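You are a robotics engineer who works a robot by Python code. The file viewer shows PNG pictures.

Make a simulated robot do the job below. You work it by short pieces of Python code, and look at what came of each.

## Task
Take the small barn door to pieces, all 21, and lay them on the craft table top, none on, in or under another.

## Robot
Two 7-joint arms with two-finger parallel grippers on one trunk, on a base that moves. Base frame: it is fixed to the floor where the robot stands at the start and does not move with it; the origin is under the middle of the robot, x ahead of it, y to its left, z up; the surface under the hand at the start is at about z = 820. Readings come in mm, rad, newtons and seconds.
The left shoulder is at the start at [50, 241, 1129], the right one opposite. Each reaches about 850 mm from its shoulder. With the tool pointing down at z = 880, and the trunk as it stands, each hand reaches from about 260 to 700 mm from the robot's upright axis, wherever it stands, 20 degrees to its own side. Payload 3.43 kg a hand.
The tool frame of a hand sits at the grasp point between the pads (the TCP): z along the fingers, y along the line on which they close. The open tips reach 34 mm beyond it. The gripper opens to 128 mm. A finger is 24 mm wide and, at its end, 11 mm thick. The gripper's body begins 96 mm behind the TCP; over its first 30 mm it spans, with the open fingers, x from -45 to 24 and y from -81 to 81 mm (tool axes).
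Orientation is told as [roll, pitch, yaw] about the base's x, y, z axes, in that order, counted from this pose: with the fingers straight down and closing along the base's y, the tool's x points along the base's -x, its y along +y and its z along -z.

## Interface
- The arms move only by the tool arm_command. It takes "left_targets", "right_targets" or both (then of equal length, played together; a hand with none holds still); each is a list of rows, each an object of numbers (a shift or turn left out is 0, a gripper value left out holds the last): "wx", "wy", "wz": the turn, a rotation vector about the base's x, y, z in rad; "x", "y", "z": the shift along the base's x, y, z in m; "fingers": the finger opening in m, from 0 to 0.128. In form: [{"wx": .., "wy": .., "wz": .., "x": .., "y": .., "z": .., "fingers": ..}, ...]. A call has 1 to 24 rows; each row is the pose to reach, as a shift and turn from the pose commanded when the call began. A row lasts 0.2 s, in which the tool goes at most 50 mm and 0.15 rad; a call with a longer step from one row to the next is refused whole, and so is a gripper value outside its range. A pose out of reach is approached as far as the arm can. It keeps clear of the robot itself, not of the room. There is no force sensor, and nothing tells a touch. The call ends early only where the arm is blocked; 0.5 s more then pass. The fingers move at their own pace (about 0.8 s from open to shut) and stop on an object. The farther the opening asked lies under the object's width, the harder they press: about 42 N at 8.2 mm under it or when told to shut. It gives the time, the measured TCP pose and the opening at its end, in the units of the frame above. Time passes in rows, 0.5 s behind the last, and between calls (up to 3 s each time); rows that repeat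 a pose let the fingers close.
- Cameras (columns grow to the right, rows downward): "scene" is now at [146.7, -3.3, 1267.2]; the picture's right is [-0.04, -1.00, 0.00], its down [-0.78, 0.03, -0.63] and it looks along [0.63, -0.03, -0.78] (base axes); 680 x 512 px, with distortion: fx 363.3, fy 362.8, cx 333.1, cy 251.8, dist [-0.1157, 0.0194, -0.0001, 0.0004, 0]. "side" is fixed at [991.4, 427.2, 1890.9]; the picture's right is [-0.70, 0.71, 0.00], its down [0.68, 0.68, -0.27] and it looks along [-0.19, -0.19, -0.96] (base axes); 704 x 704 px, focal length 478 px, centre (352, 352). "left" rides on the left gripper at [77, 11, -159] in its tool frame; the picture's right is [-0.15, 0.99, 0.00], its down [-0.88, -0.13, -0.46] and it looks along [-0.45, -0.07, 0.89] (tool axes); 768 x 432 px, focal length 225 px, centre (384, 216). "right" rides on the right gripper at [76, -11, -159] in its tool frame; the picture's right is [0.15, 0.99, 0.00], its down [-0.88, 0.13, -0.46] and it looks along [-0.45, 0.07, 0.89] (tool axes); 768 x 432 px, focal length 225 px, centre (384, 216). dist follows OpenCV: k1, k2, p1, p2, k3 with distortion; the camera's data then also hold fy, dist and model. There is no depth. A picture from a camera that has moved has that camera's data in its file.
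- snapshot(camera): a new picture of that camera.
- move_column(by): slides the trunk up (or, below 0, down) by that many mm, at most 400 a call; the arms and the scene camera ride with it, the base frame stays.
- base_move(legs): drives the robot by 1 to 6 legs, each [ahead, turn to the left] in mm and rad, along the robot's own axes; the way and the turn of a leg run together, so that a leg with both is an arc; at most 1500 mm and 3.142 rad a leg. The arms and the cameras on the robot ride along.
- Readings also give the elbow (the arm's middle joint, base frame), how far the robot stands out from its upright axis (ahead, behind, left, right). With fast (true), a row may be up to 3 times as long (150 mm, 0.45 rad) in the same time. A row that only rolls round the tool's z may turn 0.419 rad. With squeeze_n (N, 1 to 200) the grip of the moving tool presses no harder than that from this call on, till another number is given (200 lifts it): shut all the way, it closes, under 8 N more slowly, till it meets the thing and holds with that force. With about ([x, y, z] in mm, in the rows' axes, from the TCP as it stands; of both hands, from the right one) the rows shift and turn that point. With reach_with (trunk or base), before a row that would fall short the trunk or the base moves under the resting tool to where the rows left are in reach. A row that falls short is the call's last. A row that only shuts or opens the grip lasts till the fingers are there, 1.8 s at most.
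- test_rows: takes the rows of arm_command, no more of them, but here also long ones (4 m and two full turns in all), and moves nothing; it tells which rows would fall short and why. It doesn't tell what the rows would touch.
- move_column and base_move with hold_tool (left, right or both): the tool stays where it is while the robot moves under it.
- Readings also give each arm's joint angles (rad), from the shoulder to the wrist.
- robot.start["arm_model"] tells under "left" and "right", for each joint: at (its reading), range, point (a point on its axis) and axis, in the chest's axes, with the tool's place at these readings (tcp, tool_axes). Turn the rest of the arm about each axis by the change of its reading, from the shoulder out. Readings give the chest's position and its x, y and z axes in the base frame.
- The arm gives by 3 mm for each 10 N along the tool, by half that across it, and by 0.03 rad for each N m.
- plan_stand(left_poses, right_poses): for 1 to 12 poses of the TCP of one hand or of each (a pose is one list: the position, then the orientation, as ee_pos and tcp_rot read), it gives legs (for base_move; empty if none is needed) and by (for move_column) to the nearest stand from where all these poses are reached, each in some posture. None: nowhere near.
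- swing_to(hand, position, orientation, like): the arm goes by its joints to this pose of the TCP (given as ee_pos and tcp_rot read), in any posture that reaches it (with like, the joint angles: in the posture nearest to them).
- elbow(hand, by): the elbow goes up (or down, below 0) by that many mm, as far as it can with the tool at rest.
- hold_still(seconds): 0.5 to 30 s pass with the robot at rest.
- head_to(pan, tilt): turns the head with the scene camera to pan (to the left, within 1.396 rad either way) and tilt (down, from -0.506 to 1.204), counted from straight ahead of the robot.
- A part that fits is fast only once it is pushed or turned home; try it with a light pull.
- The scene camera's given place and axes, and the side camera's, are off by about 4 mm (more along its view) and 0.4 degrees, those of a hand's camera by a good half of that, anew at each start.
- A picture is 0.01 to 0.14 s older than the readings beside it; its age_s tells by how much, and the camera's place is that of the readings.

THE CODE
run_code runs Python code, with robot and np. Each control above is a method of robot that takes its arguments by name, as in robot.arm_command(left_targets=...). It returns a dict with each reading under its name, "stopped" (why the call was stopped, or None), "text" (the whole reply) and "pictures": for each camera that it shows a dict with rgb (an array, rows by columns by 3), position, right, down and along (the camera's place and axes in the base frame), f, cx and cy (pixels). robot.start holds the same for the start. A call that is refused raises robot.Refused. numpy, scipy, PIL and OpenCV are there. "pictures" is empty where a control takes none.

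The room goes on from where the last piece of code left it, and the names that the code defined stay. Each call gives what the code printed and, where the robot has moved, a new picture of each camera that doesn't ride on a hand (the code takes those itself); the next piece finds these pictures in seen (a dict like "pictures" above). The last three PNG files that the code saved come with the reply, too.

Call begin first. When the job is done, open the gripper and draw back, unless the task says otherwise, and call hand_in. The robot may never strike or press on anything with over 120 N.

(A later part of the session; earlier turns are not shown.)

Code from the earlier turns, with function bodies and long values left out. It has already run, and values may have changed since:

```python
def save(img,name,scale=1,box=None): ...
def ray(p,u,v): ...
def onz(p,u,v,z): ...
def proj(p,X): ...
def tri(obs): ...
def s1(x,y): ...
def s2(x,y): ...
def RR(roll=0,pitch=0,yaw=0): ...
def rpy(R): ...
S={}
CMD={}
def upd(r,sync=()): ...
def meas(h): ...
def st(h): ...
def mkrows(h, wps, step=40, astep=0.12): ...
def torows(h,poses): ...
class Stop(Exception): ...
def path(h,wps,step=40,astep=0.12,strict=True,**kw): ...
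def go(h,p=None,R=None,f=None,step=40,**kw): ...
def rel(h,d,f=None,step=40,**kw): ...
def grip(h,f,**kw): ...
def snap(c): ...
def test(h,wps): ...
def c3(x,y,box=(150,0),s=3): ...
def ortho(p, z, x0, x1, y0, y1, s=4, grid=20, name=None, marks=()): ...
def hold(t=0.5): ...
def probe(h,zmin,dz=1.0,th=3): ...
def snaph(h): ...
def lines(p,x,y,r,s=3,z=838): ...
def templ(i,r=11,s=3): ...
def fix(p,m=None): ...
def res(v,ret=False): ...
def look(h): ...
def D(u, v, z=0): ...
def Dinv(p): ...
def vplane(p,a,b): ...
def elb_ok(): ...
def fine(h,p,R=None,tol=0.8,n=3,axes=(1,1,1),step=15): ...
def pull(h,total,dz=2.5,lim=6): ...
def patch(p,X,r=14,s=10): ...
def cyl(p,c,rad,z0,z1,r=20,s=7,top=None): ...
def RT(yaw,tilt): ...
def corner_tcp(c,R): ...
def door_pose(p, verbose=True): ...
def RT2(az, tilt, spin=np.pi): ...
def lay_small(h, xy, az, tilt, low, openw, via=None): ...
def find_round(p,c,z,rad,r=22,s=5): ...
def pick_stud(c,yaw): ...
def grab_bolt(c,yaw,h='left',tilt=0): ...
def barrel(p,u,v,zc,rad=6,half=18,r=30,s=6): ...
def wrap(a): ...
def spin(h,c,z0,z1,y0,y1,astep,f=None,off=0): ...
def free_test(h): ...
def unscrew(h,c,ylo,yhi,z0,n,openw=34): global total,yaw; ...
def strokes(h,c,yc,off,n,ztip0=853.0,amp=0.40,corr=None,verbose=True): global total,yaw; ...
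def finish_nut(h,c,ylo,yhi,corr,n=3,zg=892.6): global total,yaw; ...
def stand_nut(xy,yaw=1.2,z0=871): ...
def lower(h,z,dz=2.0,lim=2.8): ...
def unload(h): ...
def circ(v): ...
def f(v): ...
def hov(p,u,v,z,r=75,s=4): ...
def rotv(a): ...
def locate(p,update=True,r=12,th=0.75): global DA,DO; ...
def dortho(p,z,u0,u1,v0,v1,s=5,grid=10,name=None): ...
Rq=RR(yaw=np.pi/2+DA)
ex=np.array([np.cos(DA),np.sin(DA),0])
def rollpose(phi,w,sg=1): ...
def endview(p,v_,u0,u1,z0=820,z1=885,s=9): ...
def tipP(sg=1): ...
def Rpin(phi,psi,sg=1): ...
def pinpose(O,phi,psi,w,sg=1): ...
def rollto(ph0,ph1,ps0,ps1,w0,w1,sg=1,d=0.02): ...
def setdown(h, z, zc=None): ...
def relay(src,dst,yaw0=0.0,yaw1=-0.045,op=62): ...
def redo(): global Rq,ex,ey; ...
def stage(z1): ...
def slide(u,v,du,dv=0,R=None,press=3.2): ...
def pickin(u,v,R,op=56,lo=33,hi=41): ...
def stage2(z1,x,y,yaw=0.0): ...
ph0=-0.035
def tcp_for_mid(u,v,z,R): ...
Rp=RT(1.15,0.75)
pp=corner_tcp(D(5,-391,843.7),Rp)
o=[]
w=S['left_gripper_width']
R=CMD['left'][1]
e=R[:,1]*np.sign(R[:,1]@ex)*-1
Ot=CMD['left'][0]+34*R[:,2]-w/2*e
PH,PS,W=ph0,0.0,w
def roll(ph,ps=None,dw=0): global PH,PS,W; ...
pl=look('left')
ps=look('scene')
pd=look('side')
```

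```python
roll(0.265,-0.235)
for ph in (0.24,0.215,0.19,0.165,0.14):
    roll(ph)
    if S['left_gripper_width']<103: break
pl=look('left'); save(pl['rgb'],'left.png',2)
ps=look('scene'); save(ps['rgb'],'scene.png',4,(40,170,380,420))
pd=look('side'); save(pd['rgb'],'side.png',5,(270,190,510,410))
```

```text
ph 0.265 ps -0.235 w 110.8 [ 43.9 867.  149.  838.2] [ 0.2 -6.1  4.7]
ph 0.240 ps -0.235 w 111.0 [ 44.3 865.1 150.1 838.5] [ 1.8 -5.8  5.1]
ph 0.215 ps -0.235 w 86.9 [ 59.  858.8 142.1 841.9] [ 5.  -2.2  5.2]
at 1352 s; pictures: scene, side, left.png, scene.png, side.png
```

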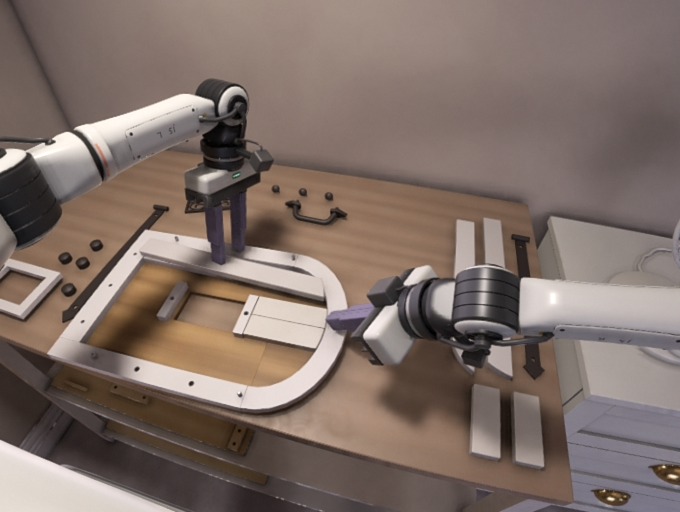

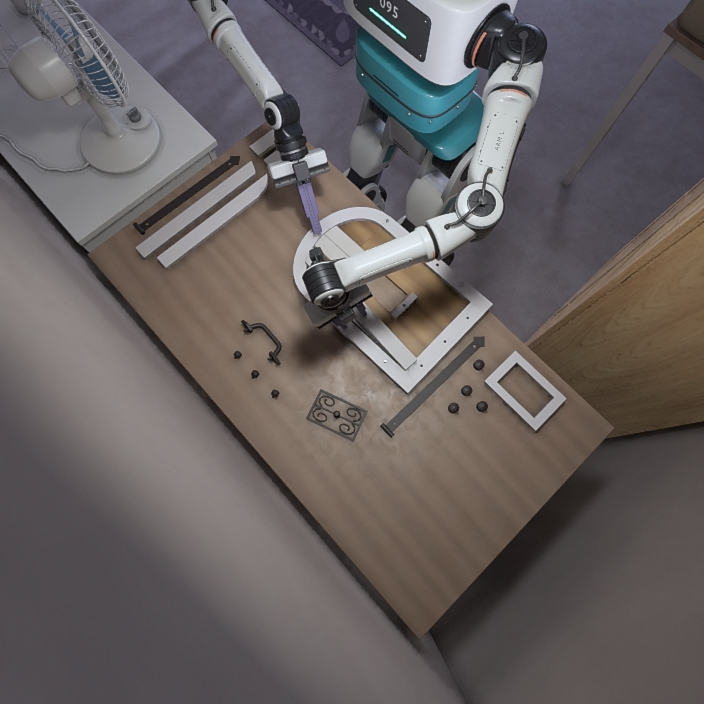

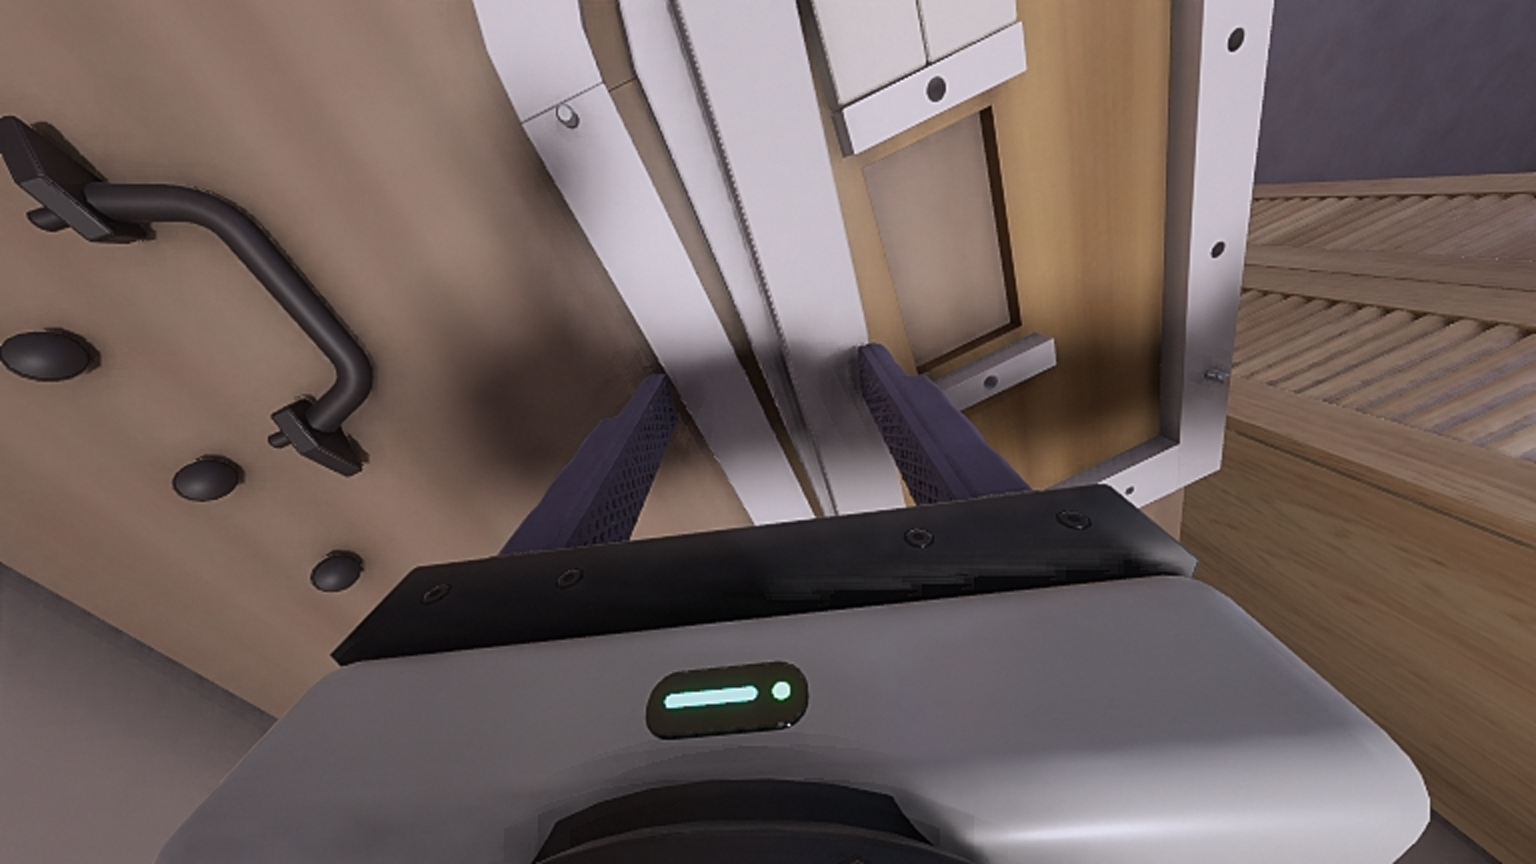

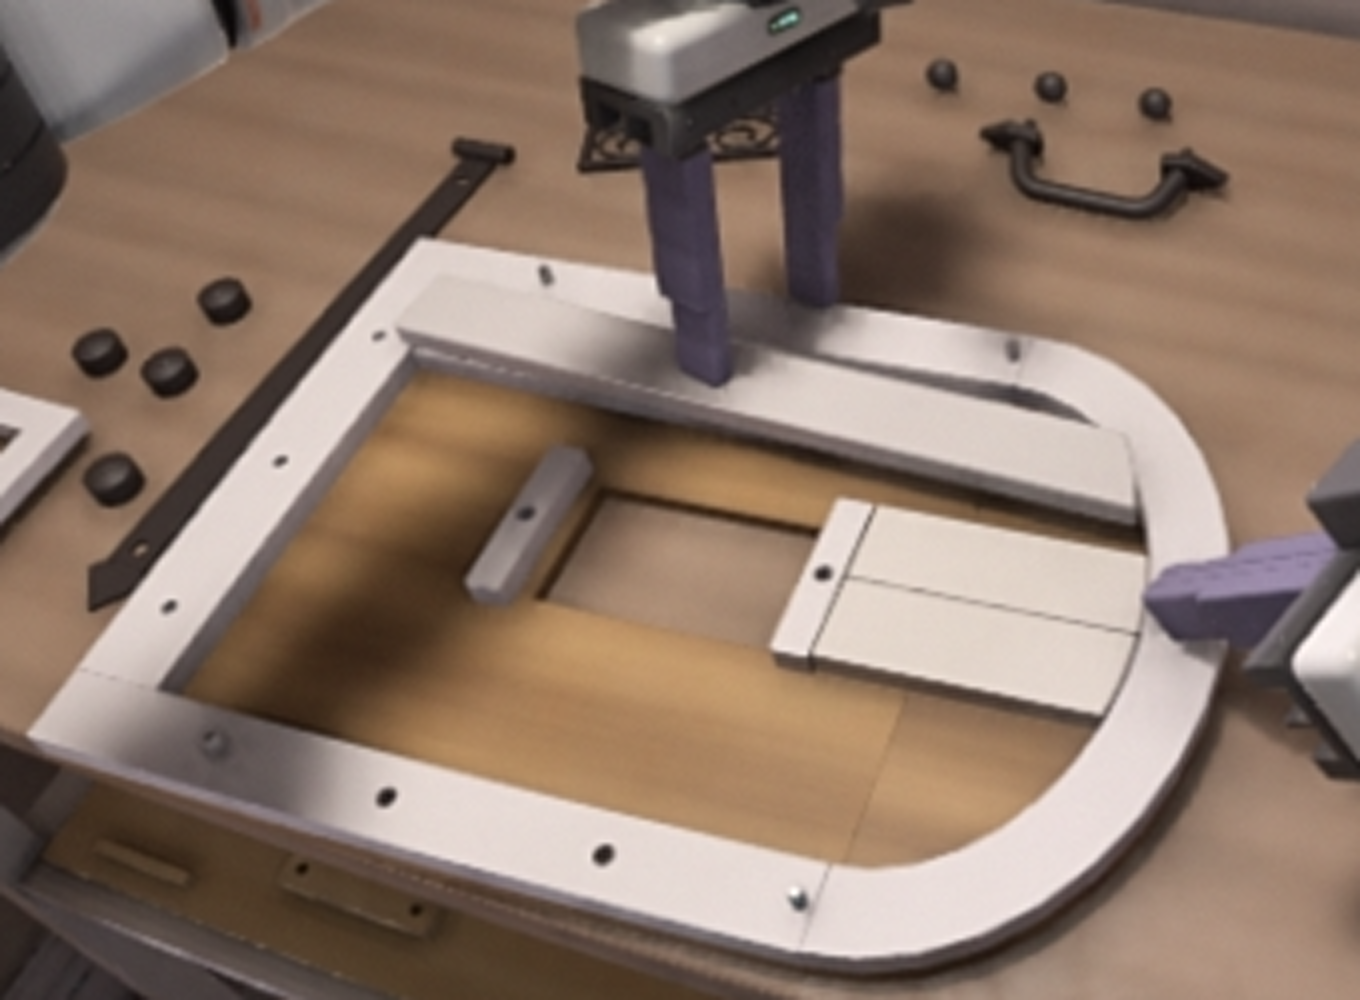

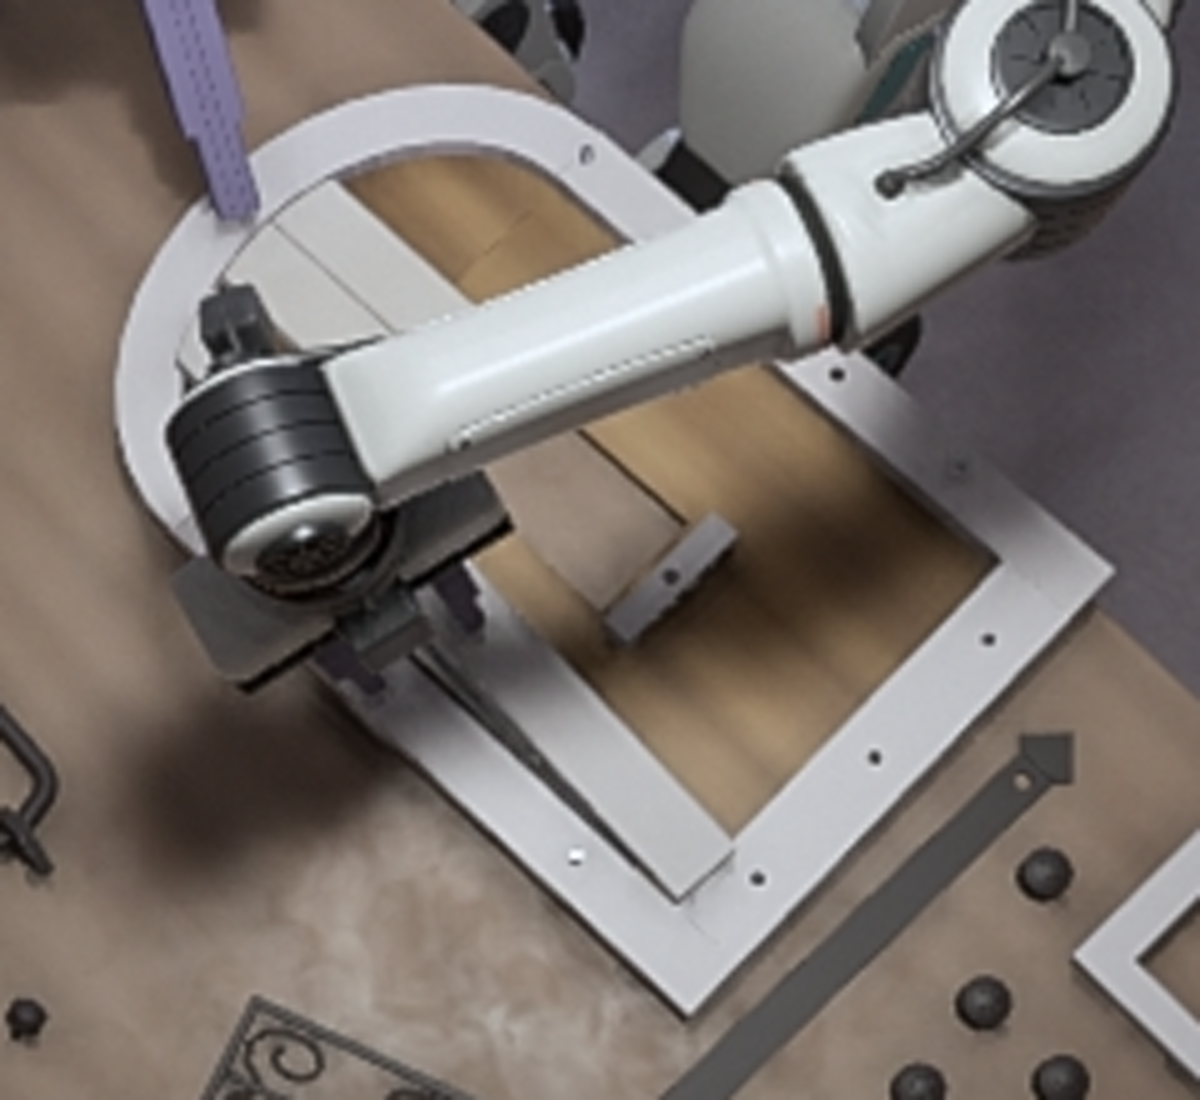

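```python
print(grip('left',92)); print(tipP(-1))
rel('left',[0,0,30],step=10)
print(S['left_gripper_width'])
rel('right',[0,0,25],step=15)
path('left',[(CMD['left'][0]+[0,0,30],None,None),(D(-20,-175,985),RR(yaw=0.1),128)])
pl=look('left'); save(pl['rgb'],'left.png',2)
DO=np.array([613.,338.]); DA=0.02
locate(pl,r=14); redo()
dortho(pl,857.7,-160,160,-420,50,s=3,name='a.png')
```

```text
92.1
[ 51.6 857.8 139.2 838.2]
92.1
door [617.9 338.5] ang 0.0023 n 6 res 0.68
at 1363 s; pictures: scene, side, left.png, a.png
```

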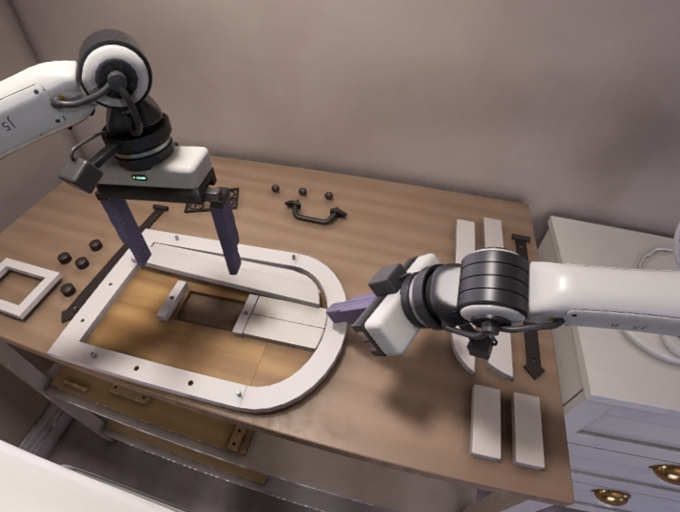

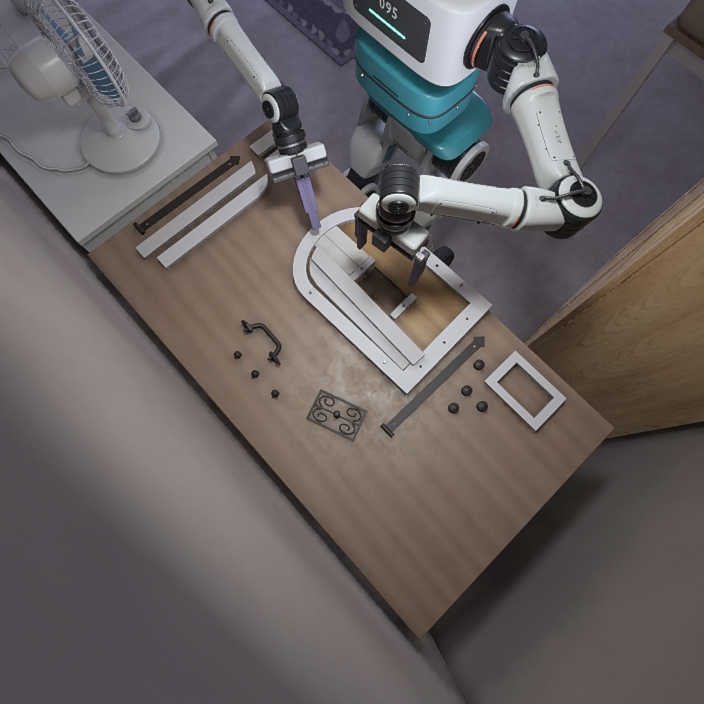

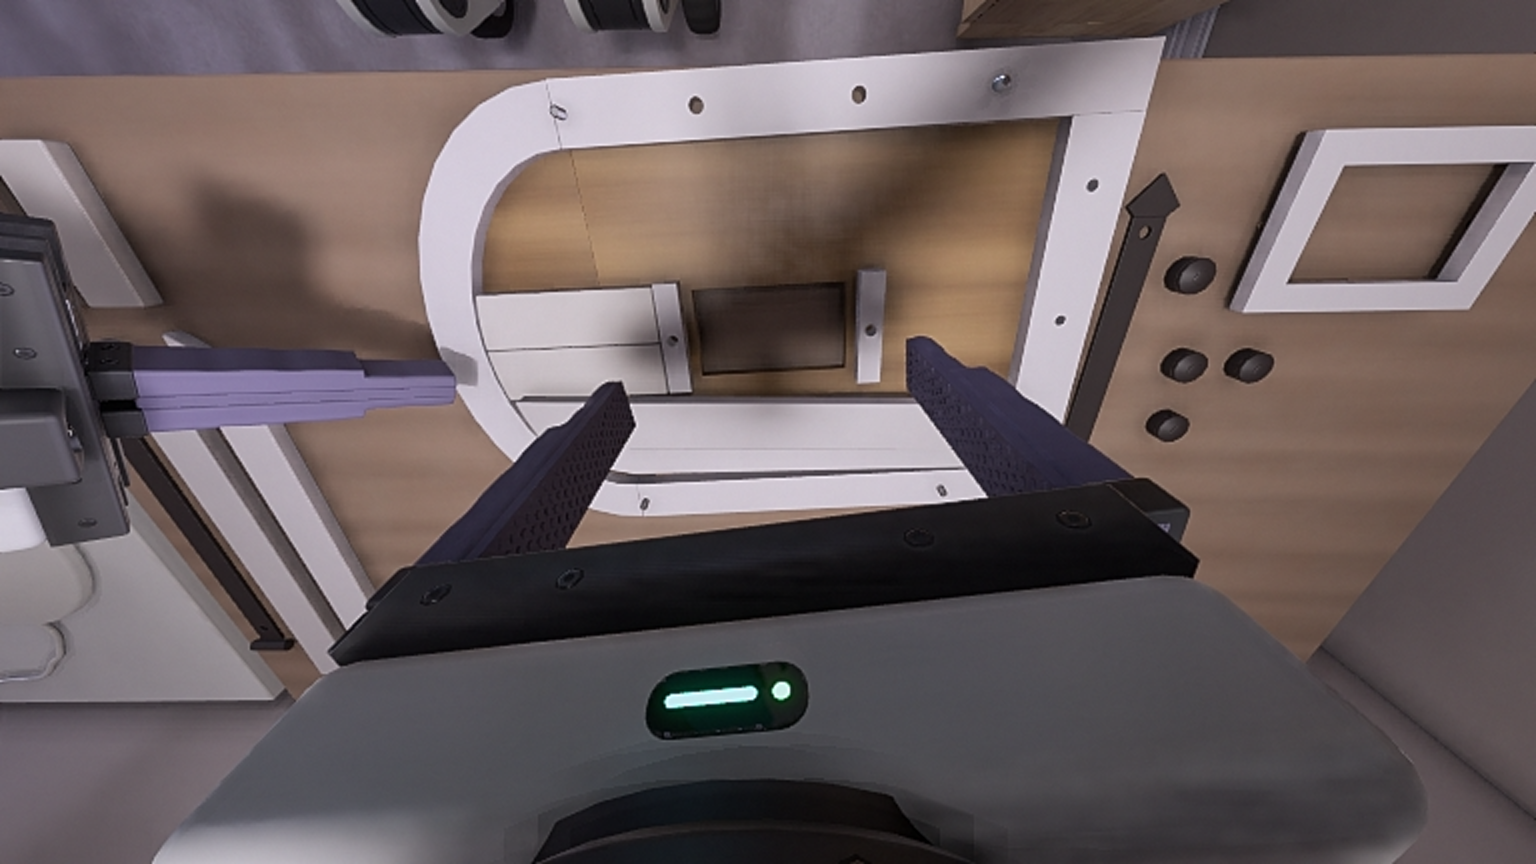

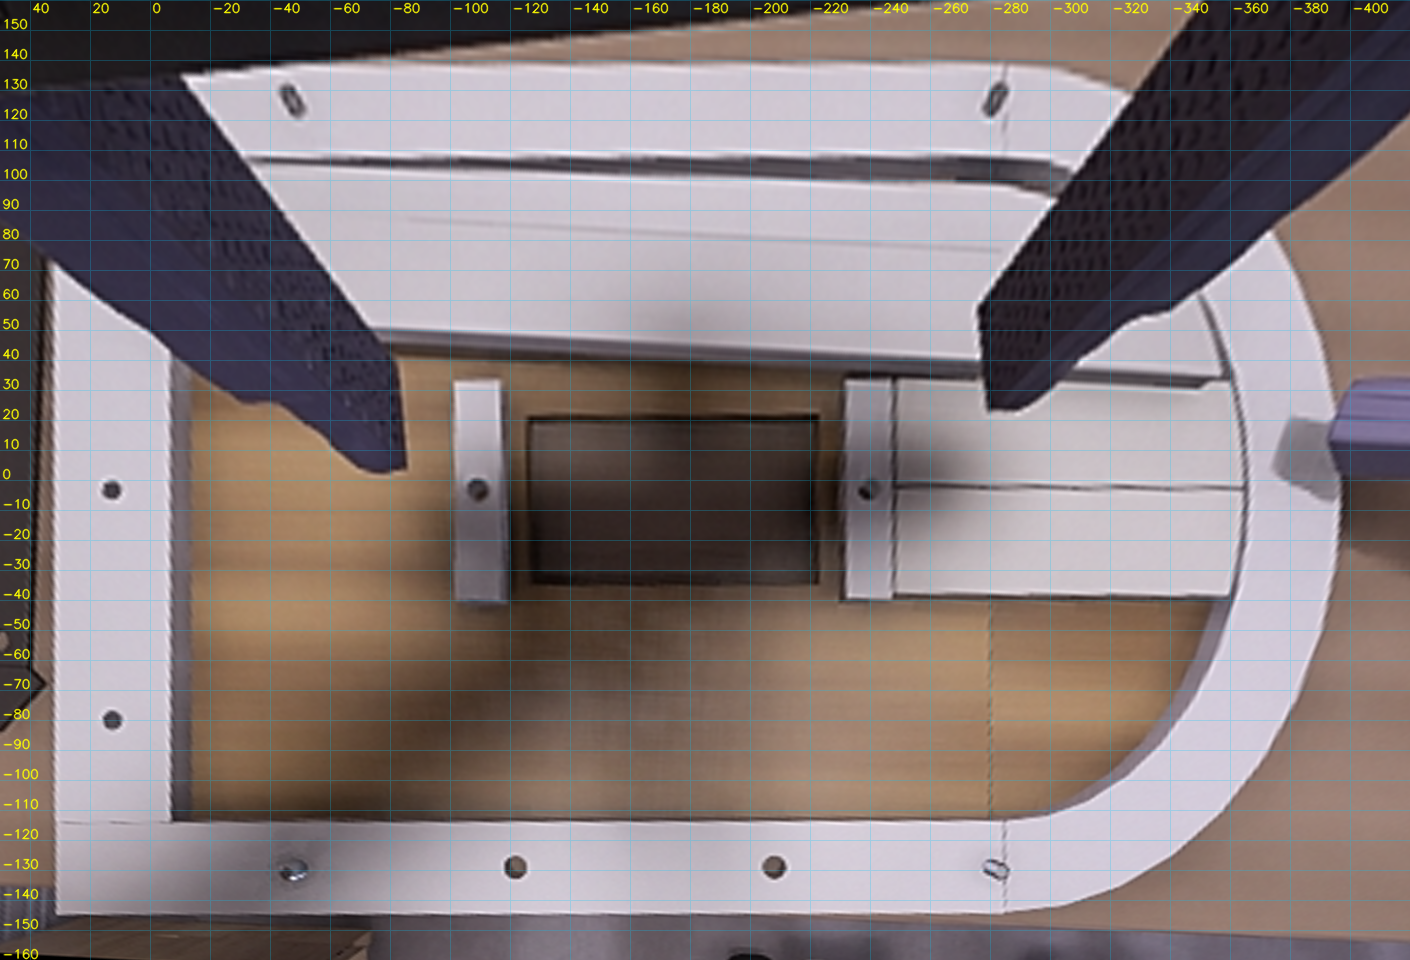

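```python
path('right',[(CMD['right'][0]+[0,-60,90],None,None),([600,-360,1020],RR(),62)])
Rg=RR(yaw=np.pi/2+DA-0.057)
path('left',[(D(64,-175,925),Rg,62)])
print(Dinv(fine('left',D(64,-175,902))))
pl=look('left'); locate(pl,update=False); save(pl['rgb'],'left.png',2)
dortho(pl,857.7,0,160,-320,-60,s=5,name='a.png')
```

```text
[  64.7 -175.2]
door [615.8 338.4] ang 0.0054 n 3 res 0.51
at 1371 s; pictures: scene, side, left.png, a.png
```

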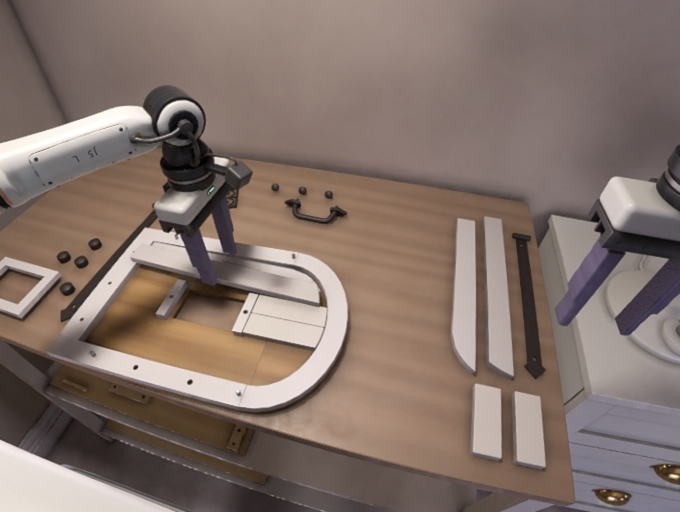

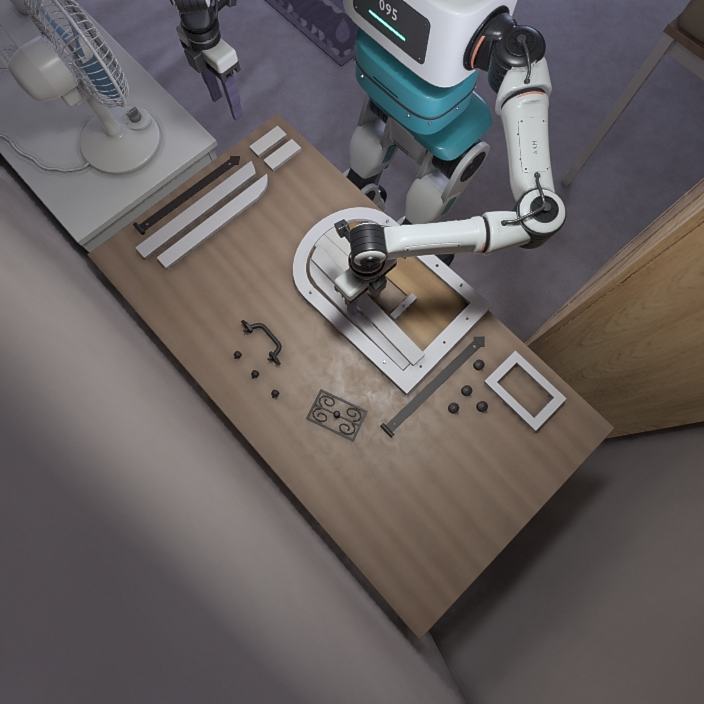

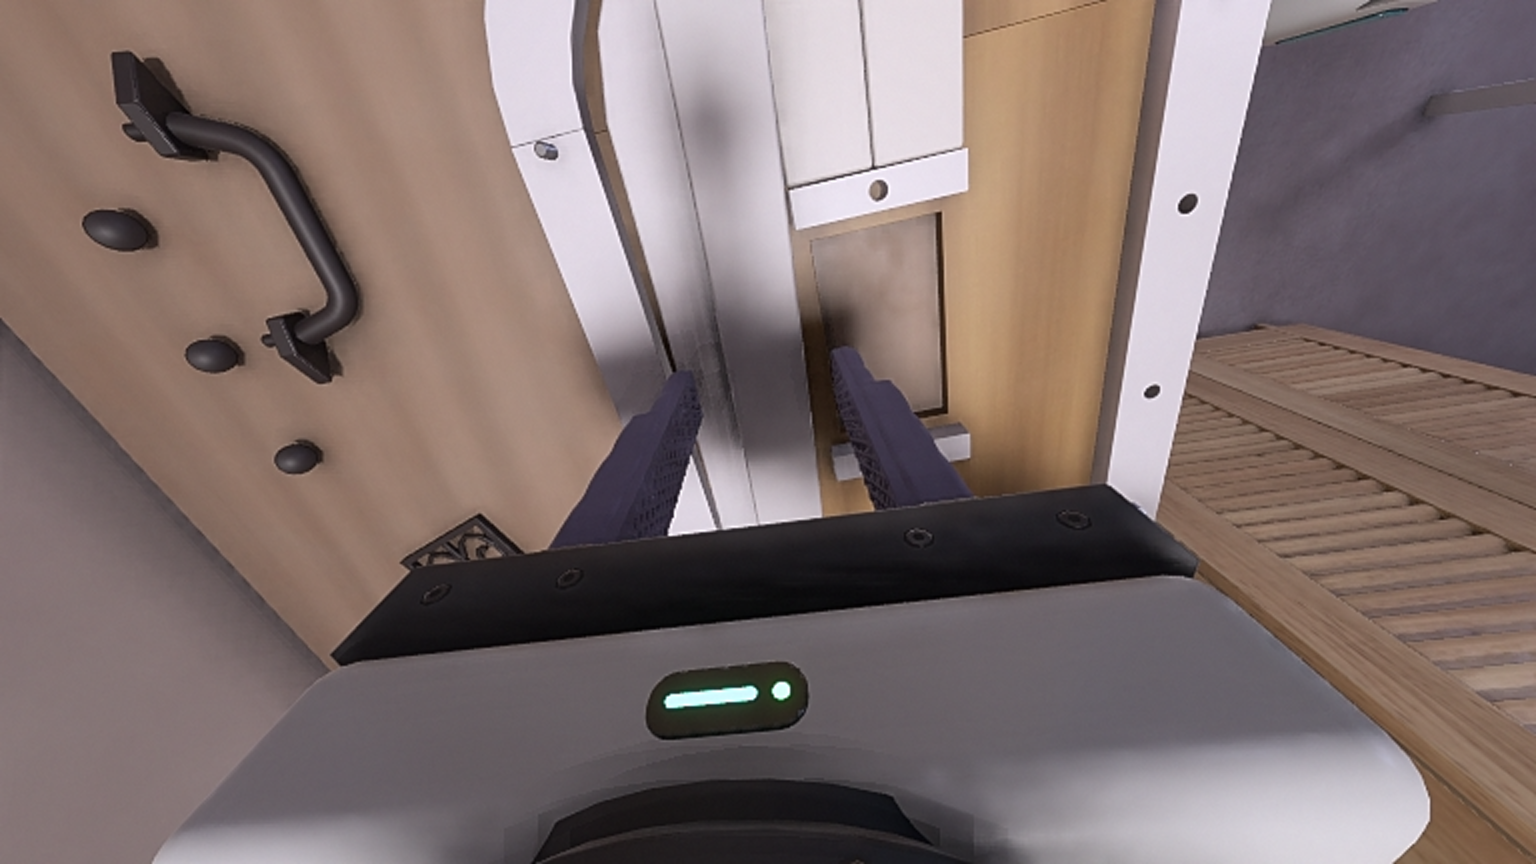

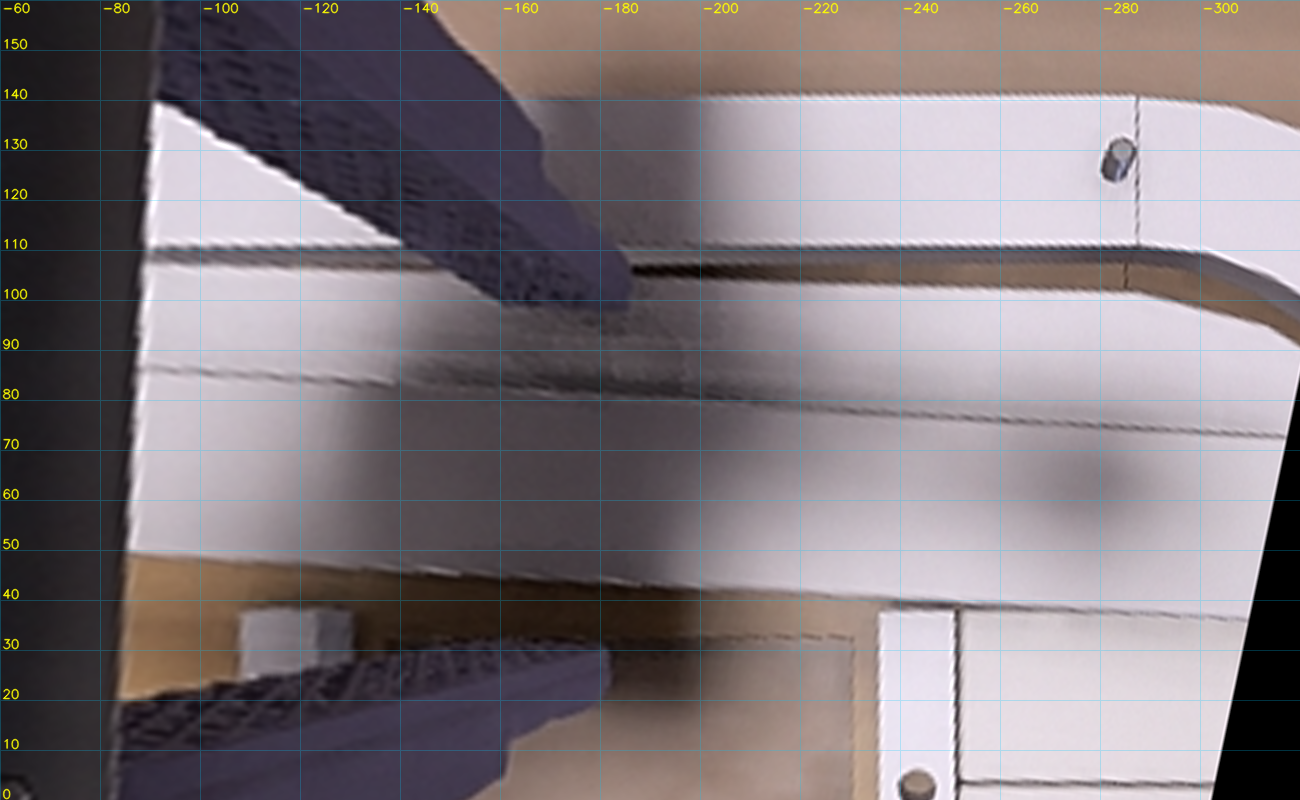

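```python
rel('left',-ex*1.2)
print(lower('left',881.0,dz=3)[-3:])
z1=meas('left')[0][2]; print(z1)
print(grip('left',0,squeeze_n=35)); hold(0.5); w=S['left_gripper_width']; print(w); assert 33<w<41
print(pull('left',10,dz=3.3))
q=stage(z1-24.5)
path('left',[(D(20,-175,985),RR(yaw=0.1),128)])
pl=look('left'); save(pl['rgb'],'left.png',2)
```

```text
[(885.4, 887.1), (882.4, 884.6), (879.4, 880.7)]
880.7
36.8
36.8
[(1.5, 3.1, 36.8), (4.8, 7.1, 36.8), (8.1, 9.9, 36.8), (11.4, 14.0, 36.8)]
[(856.2, 858.1), (854.4, 857.5), (852.6, 857.5)]
[ 699.4 -147.1  857.6]
at 1393 s; pictures: scene, side, left.png
```

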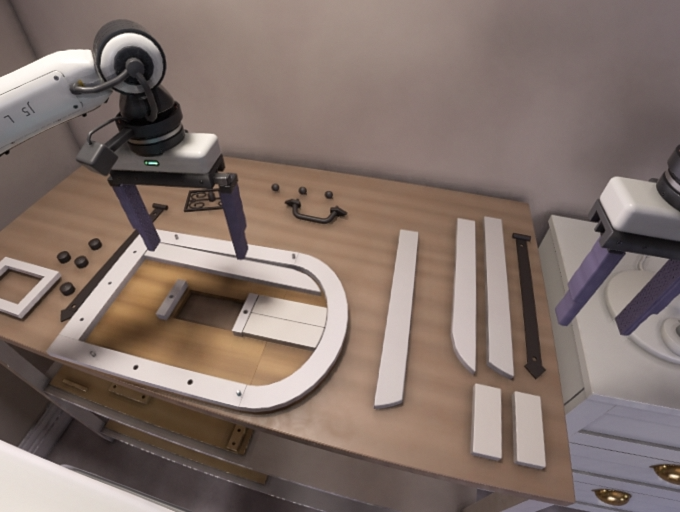

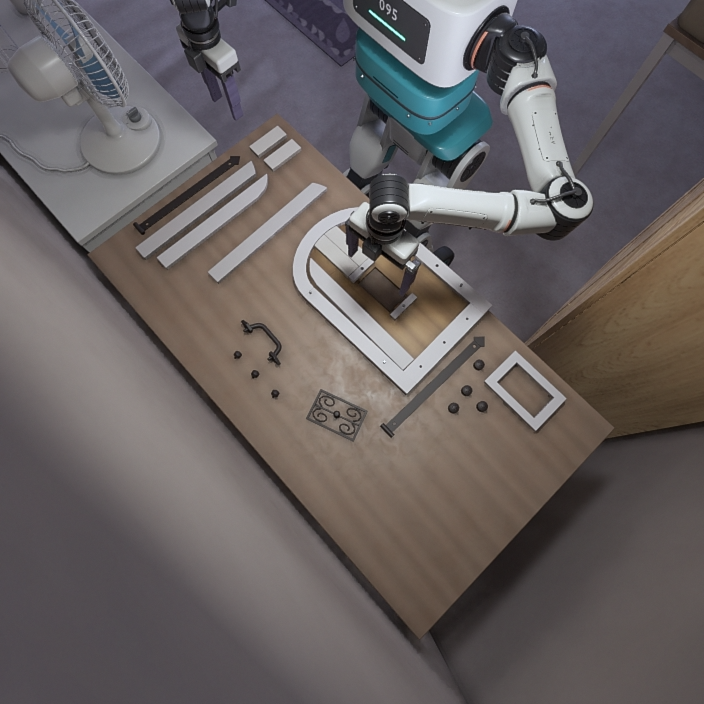

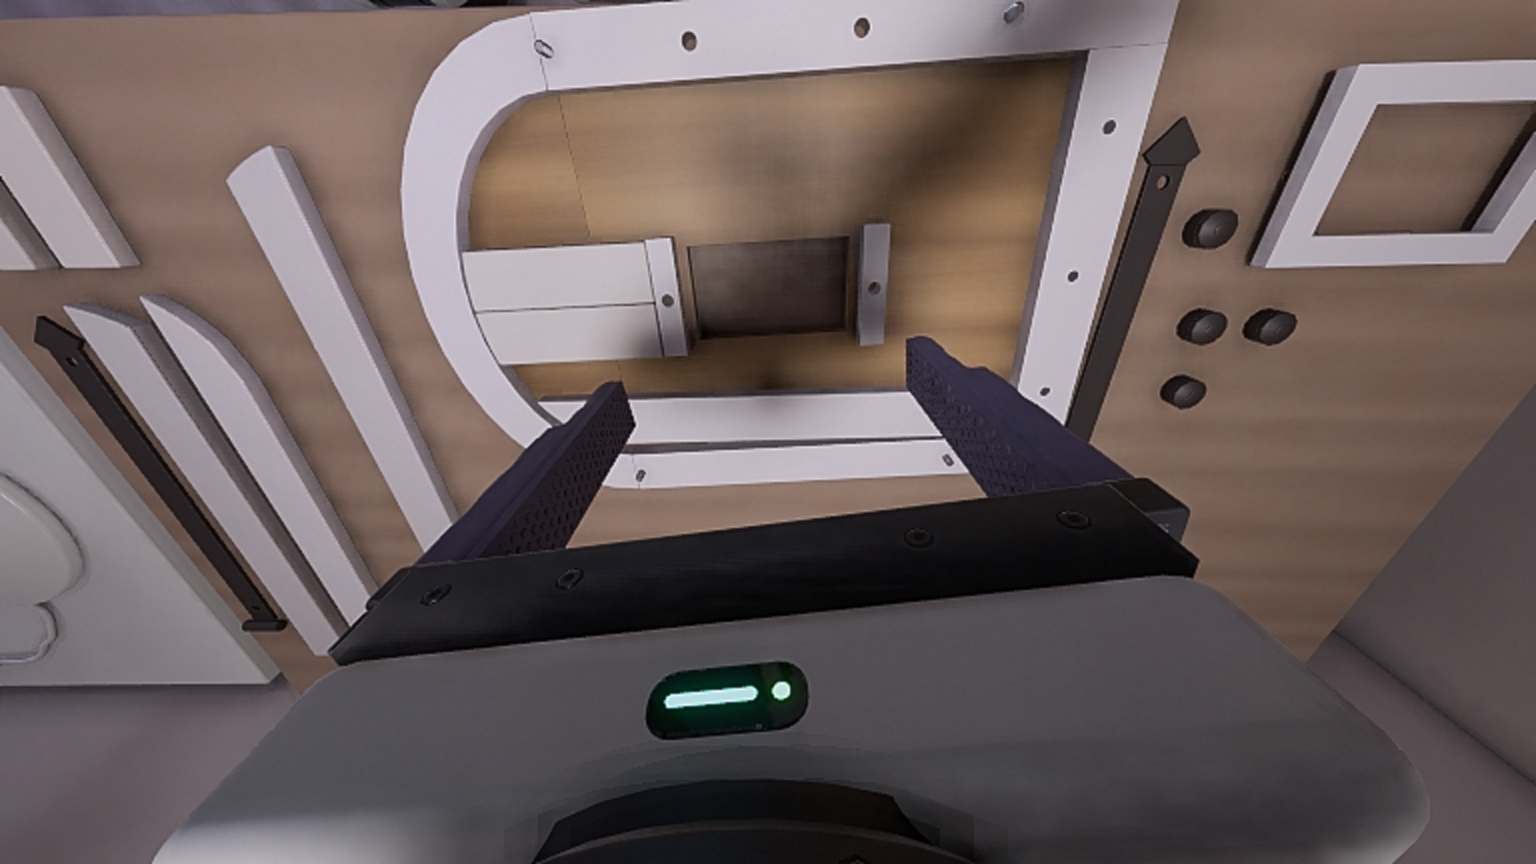

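```python
go('right',[q[0],q[1],960],RR(),62)
relay(q,(780,-200))
go('right',[600,-360,1020],RR(),62)
DO=np.array([617.5,338.0]); DA=0.003; redo()
slide(92,-165,-15,press=2.2)
path('left',[(D(77,-165,935),Rq,128)])
pl=look('left'); locate(pl,update=False)
dortho(pl,843.7,-60,160,-340,-30,s=4,name='a.png')
```

```text
w 37.0 z 855.9
[(856.9, 857.2), (855.1, 856.7), (853.5, 856.7)] [ 781.4 -199.7  856.7]
[(879.5, 881.1), (878.0, 880.0), (876.5, 878.7), (875.0, 878.5)]
[  85.8 -165.8] [ 1.3 -3.2  2.2]
[  79.  -164.2] [ 2.  -1.7  3.2]
door [615.5 338.3] ang 0.0028 n 4 res 0.89
at 1423 s; pictures: scene, side, a.png
```

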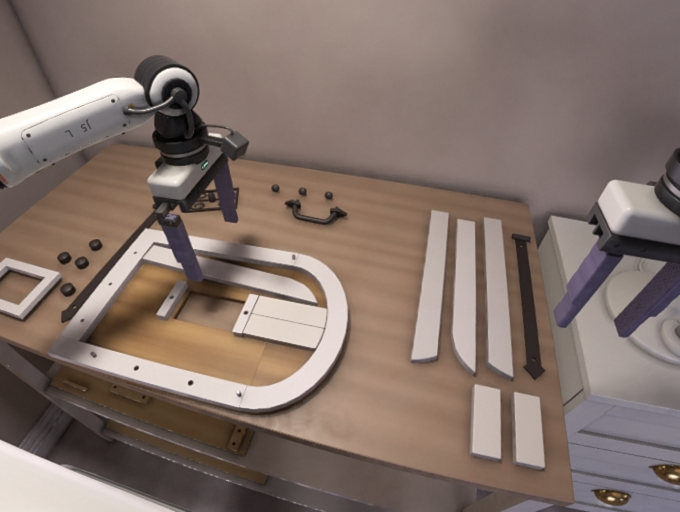

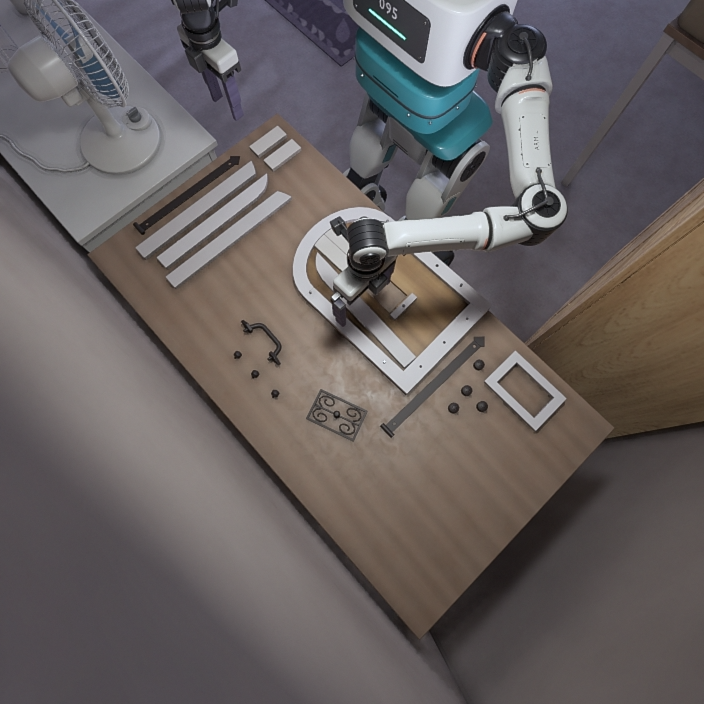

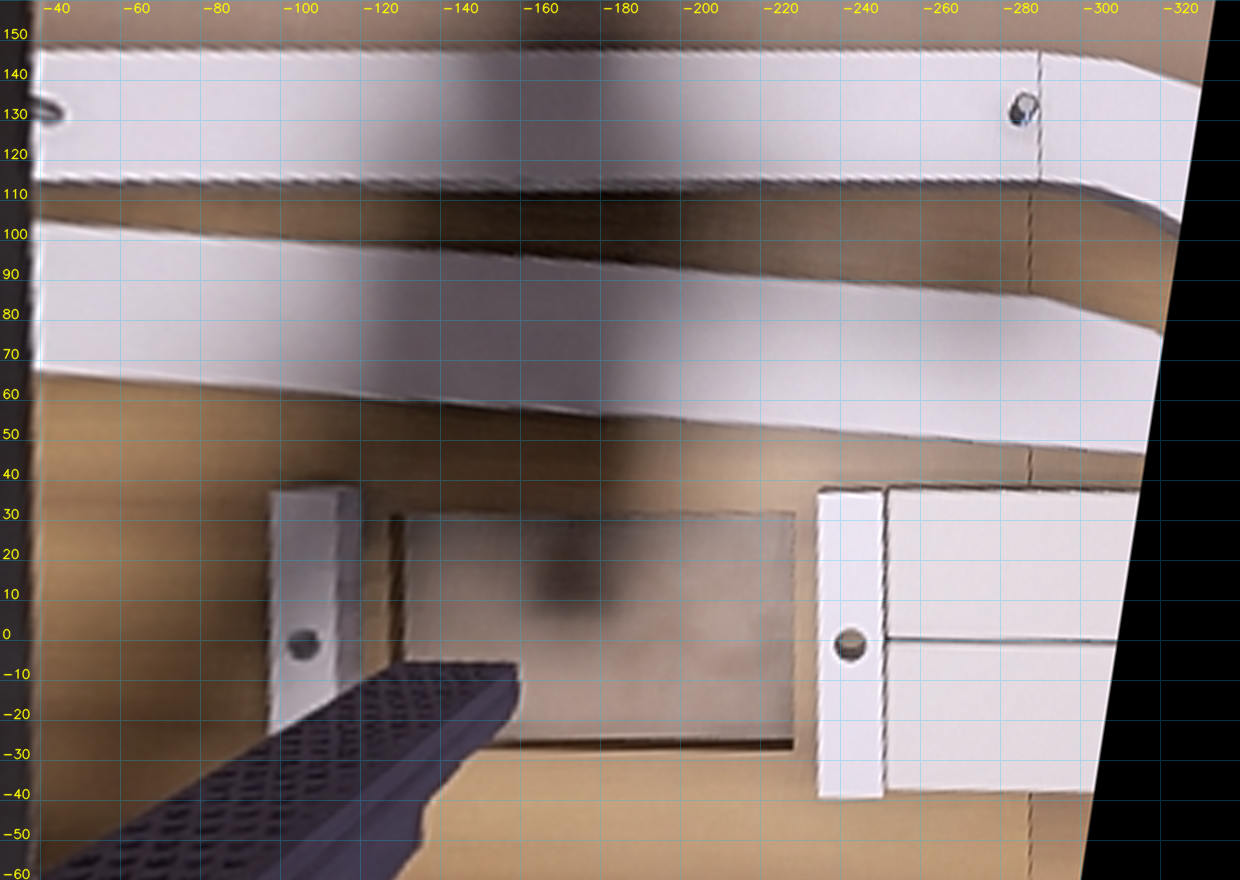

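```python
Rg=RR(yaw=np.pi/2+DA-0.074)
wps=[([680,20,930],RR(yaw=0.8)),([760,-130,930],RR(yaw=-0.045)),([760,-130,856],RR(yaw=-0.045))]
print(test('left',wps))
z1=pickin(74.3,-195,Rg,op=47)
save(look('left')['rgb'],'left.png',1)
print(test('left',wps))
```

```text
every row is in reach
[  74.4 -195.7]
[(866.2, 867.6), (864.6, 866.2)]
w 37.2 z 866.2
[(18.4, 19.9, 37.2), (22.4, 22.9, 37.2)]
every row is in reach
at 1435 s; pictures: scene, side, left.png
```

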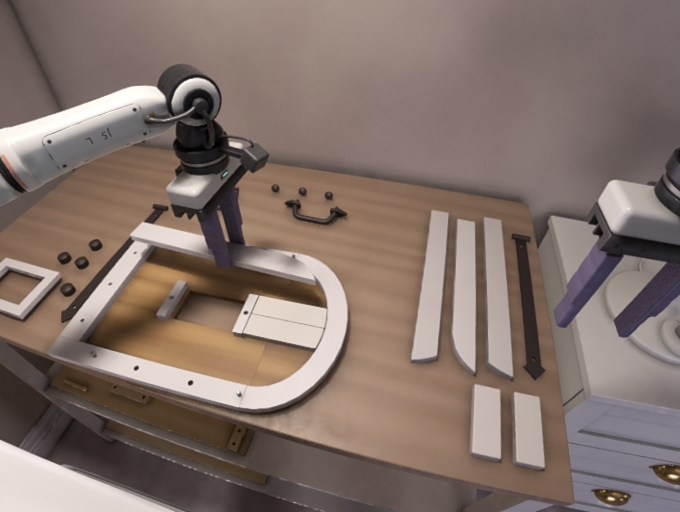

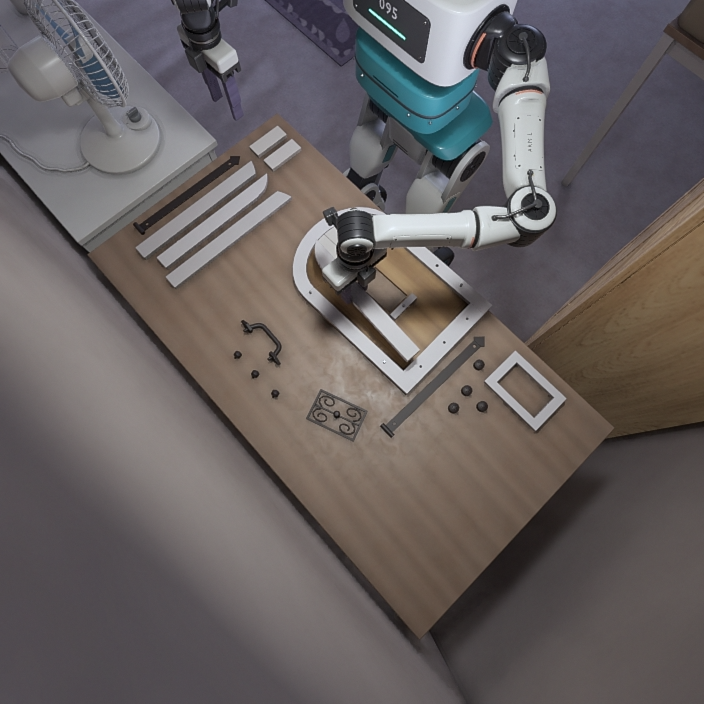

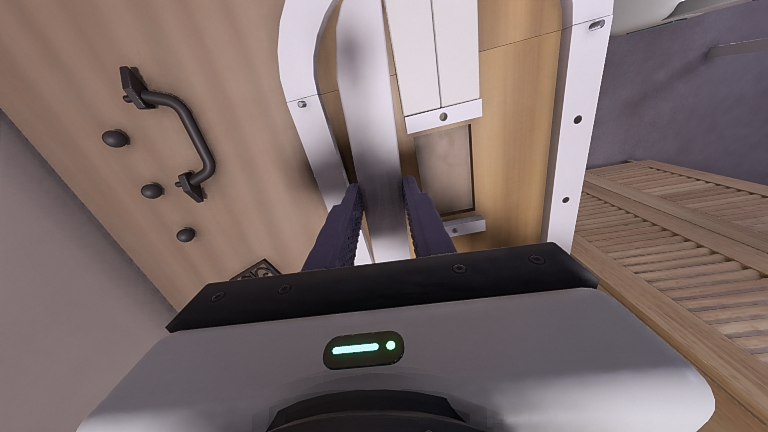

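```python
path('left',[([680,20,930],RR(yaw=0.8),None),([760,-131,930],RR(yaw=-0.045),None)],step=30)
go('left',[760,-131,z1-10+10],step=20)
print(setdown('left',z1-10-0.8)); print(meas('left')[0])
grip('left',52); rel('left',[0,0,60],step=25)
path('left',[(D(0,-300,935),Rq,100)])
pl=look('left'); locate(pl,update=False); save(pl['rgb'],'left.png',2)
dortho(pl,843.7,-90,90,-420,-200,s=5,name='a.png')
```

```text
[(857.2, 857.9), (855.4, 856.4), (854.2, 856.3)]
[ 760.2 -133.4  856.2]
too few 1
at 1448 s; pictures: scene, side, left.png, a.png
```

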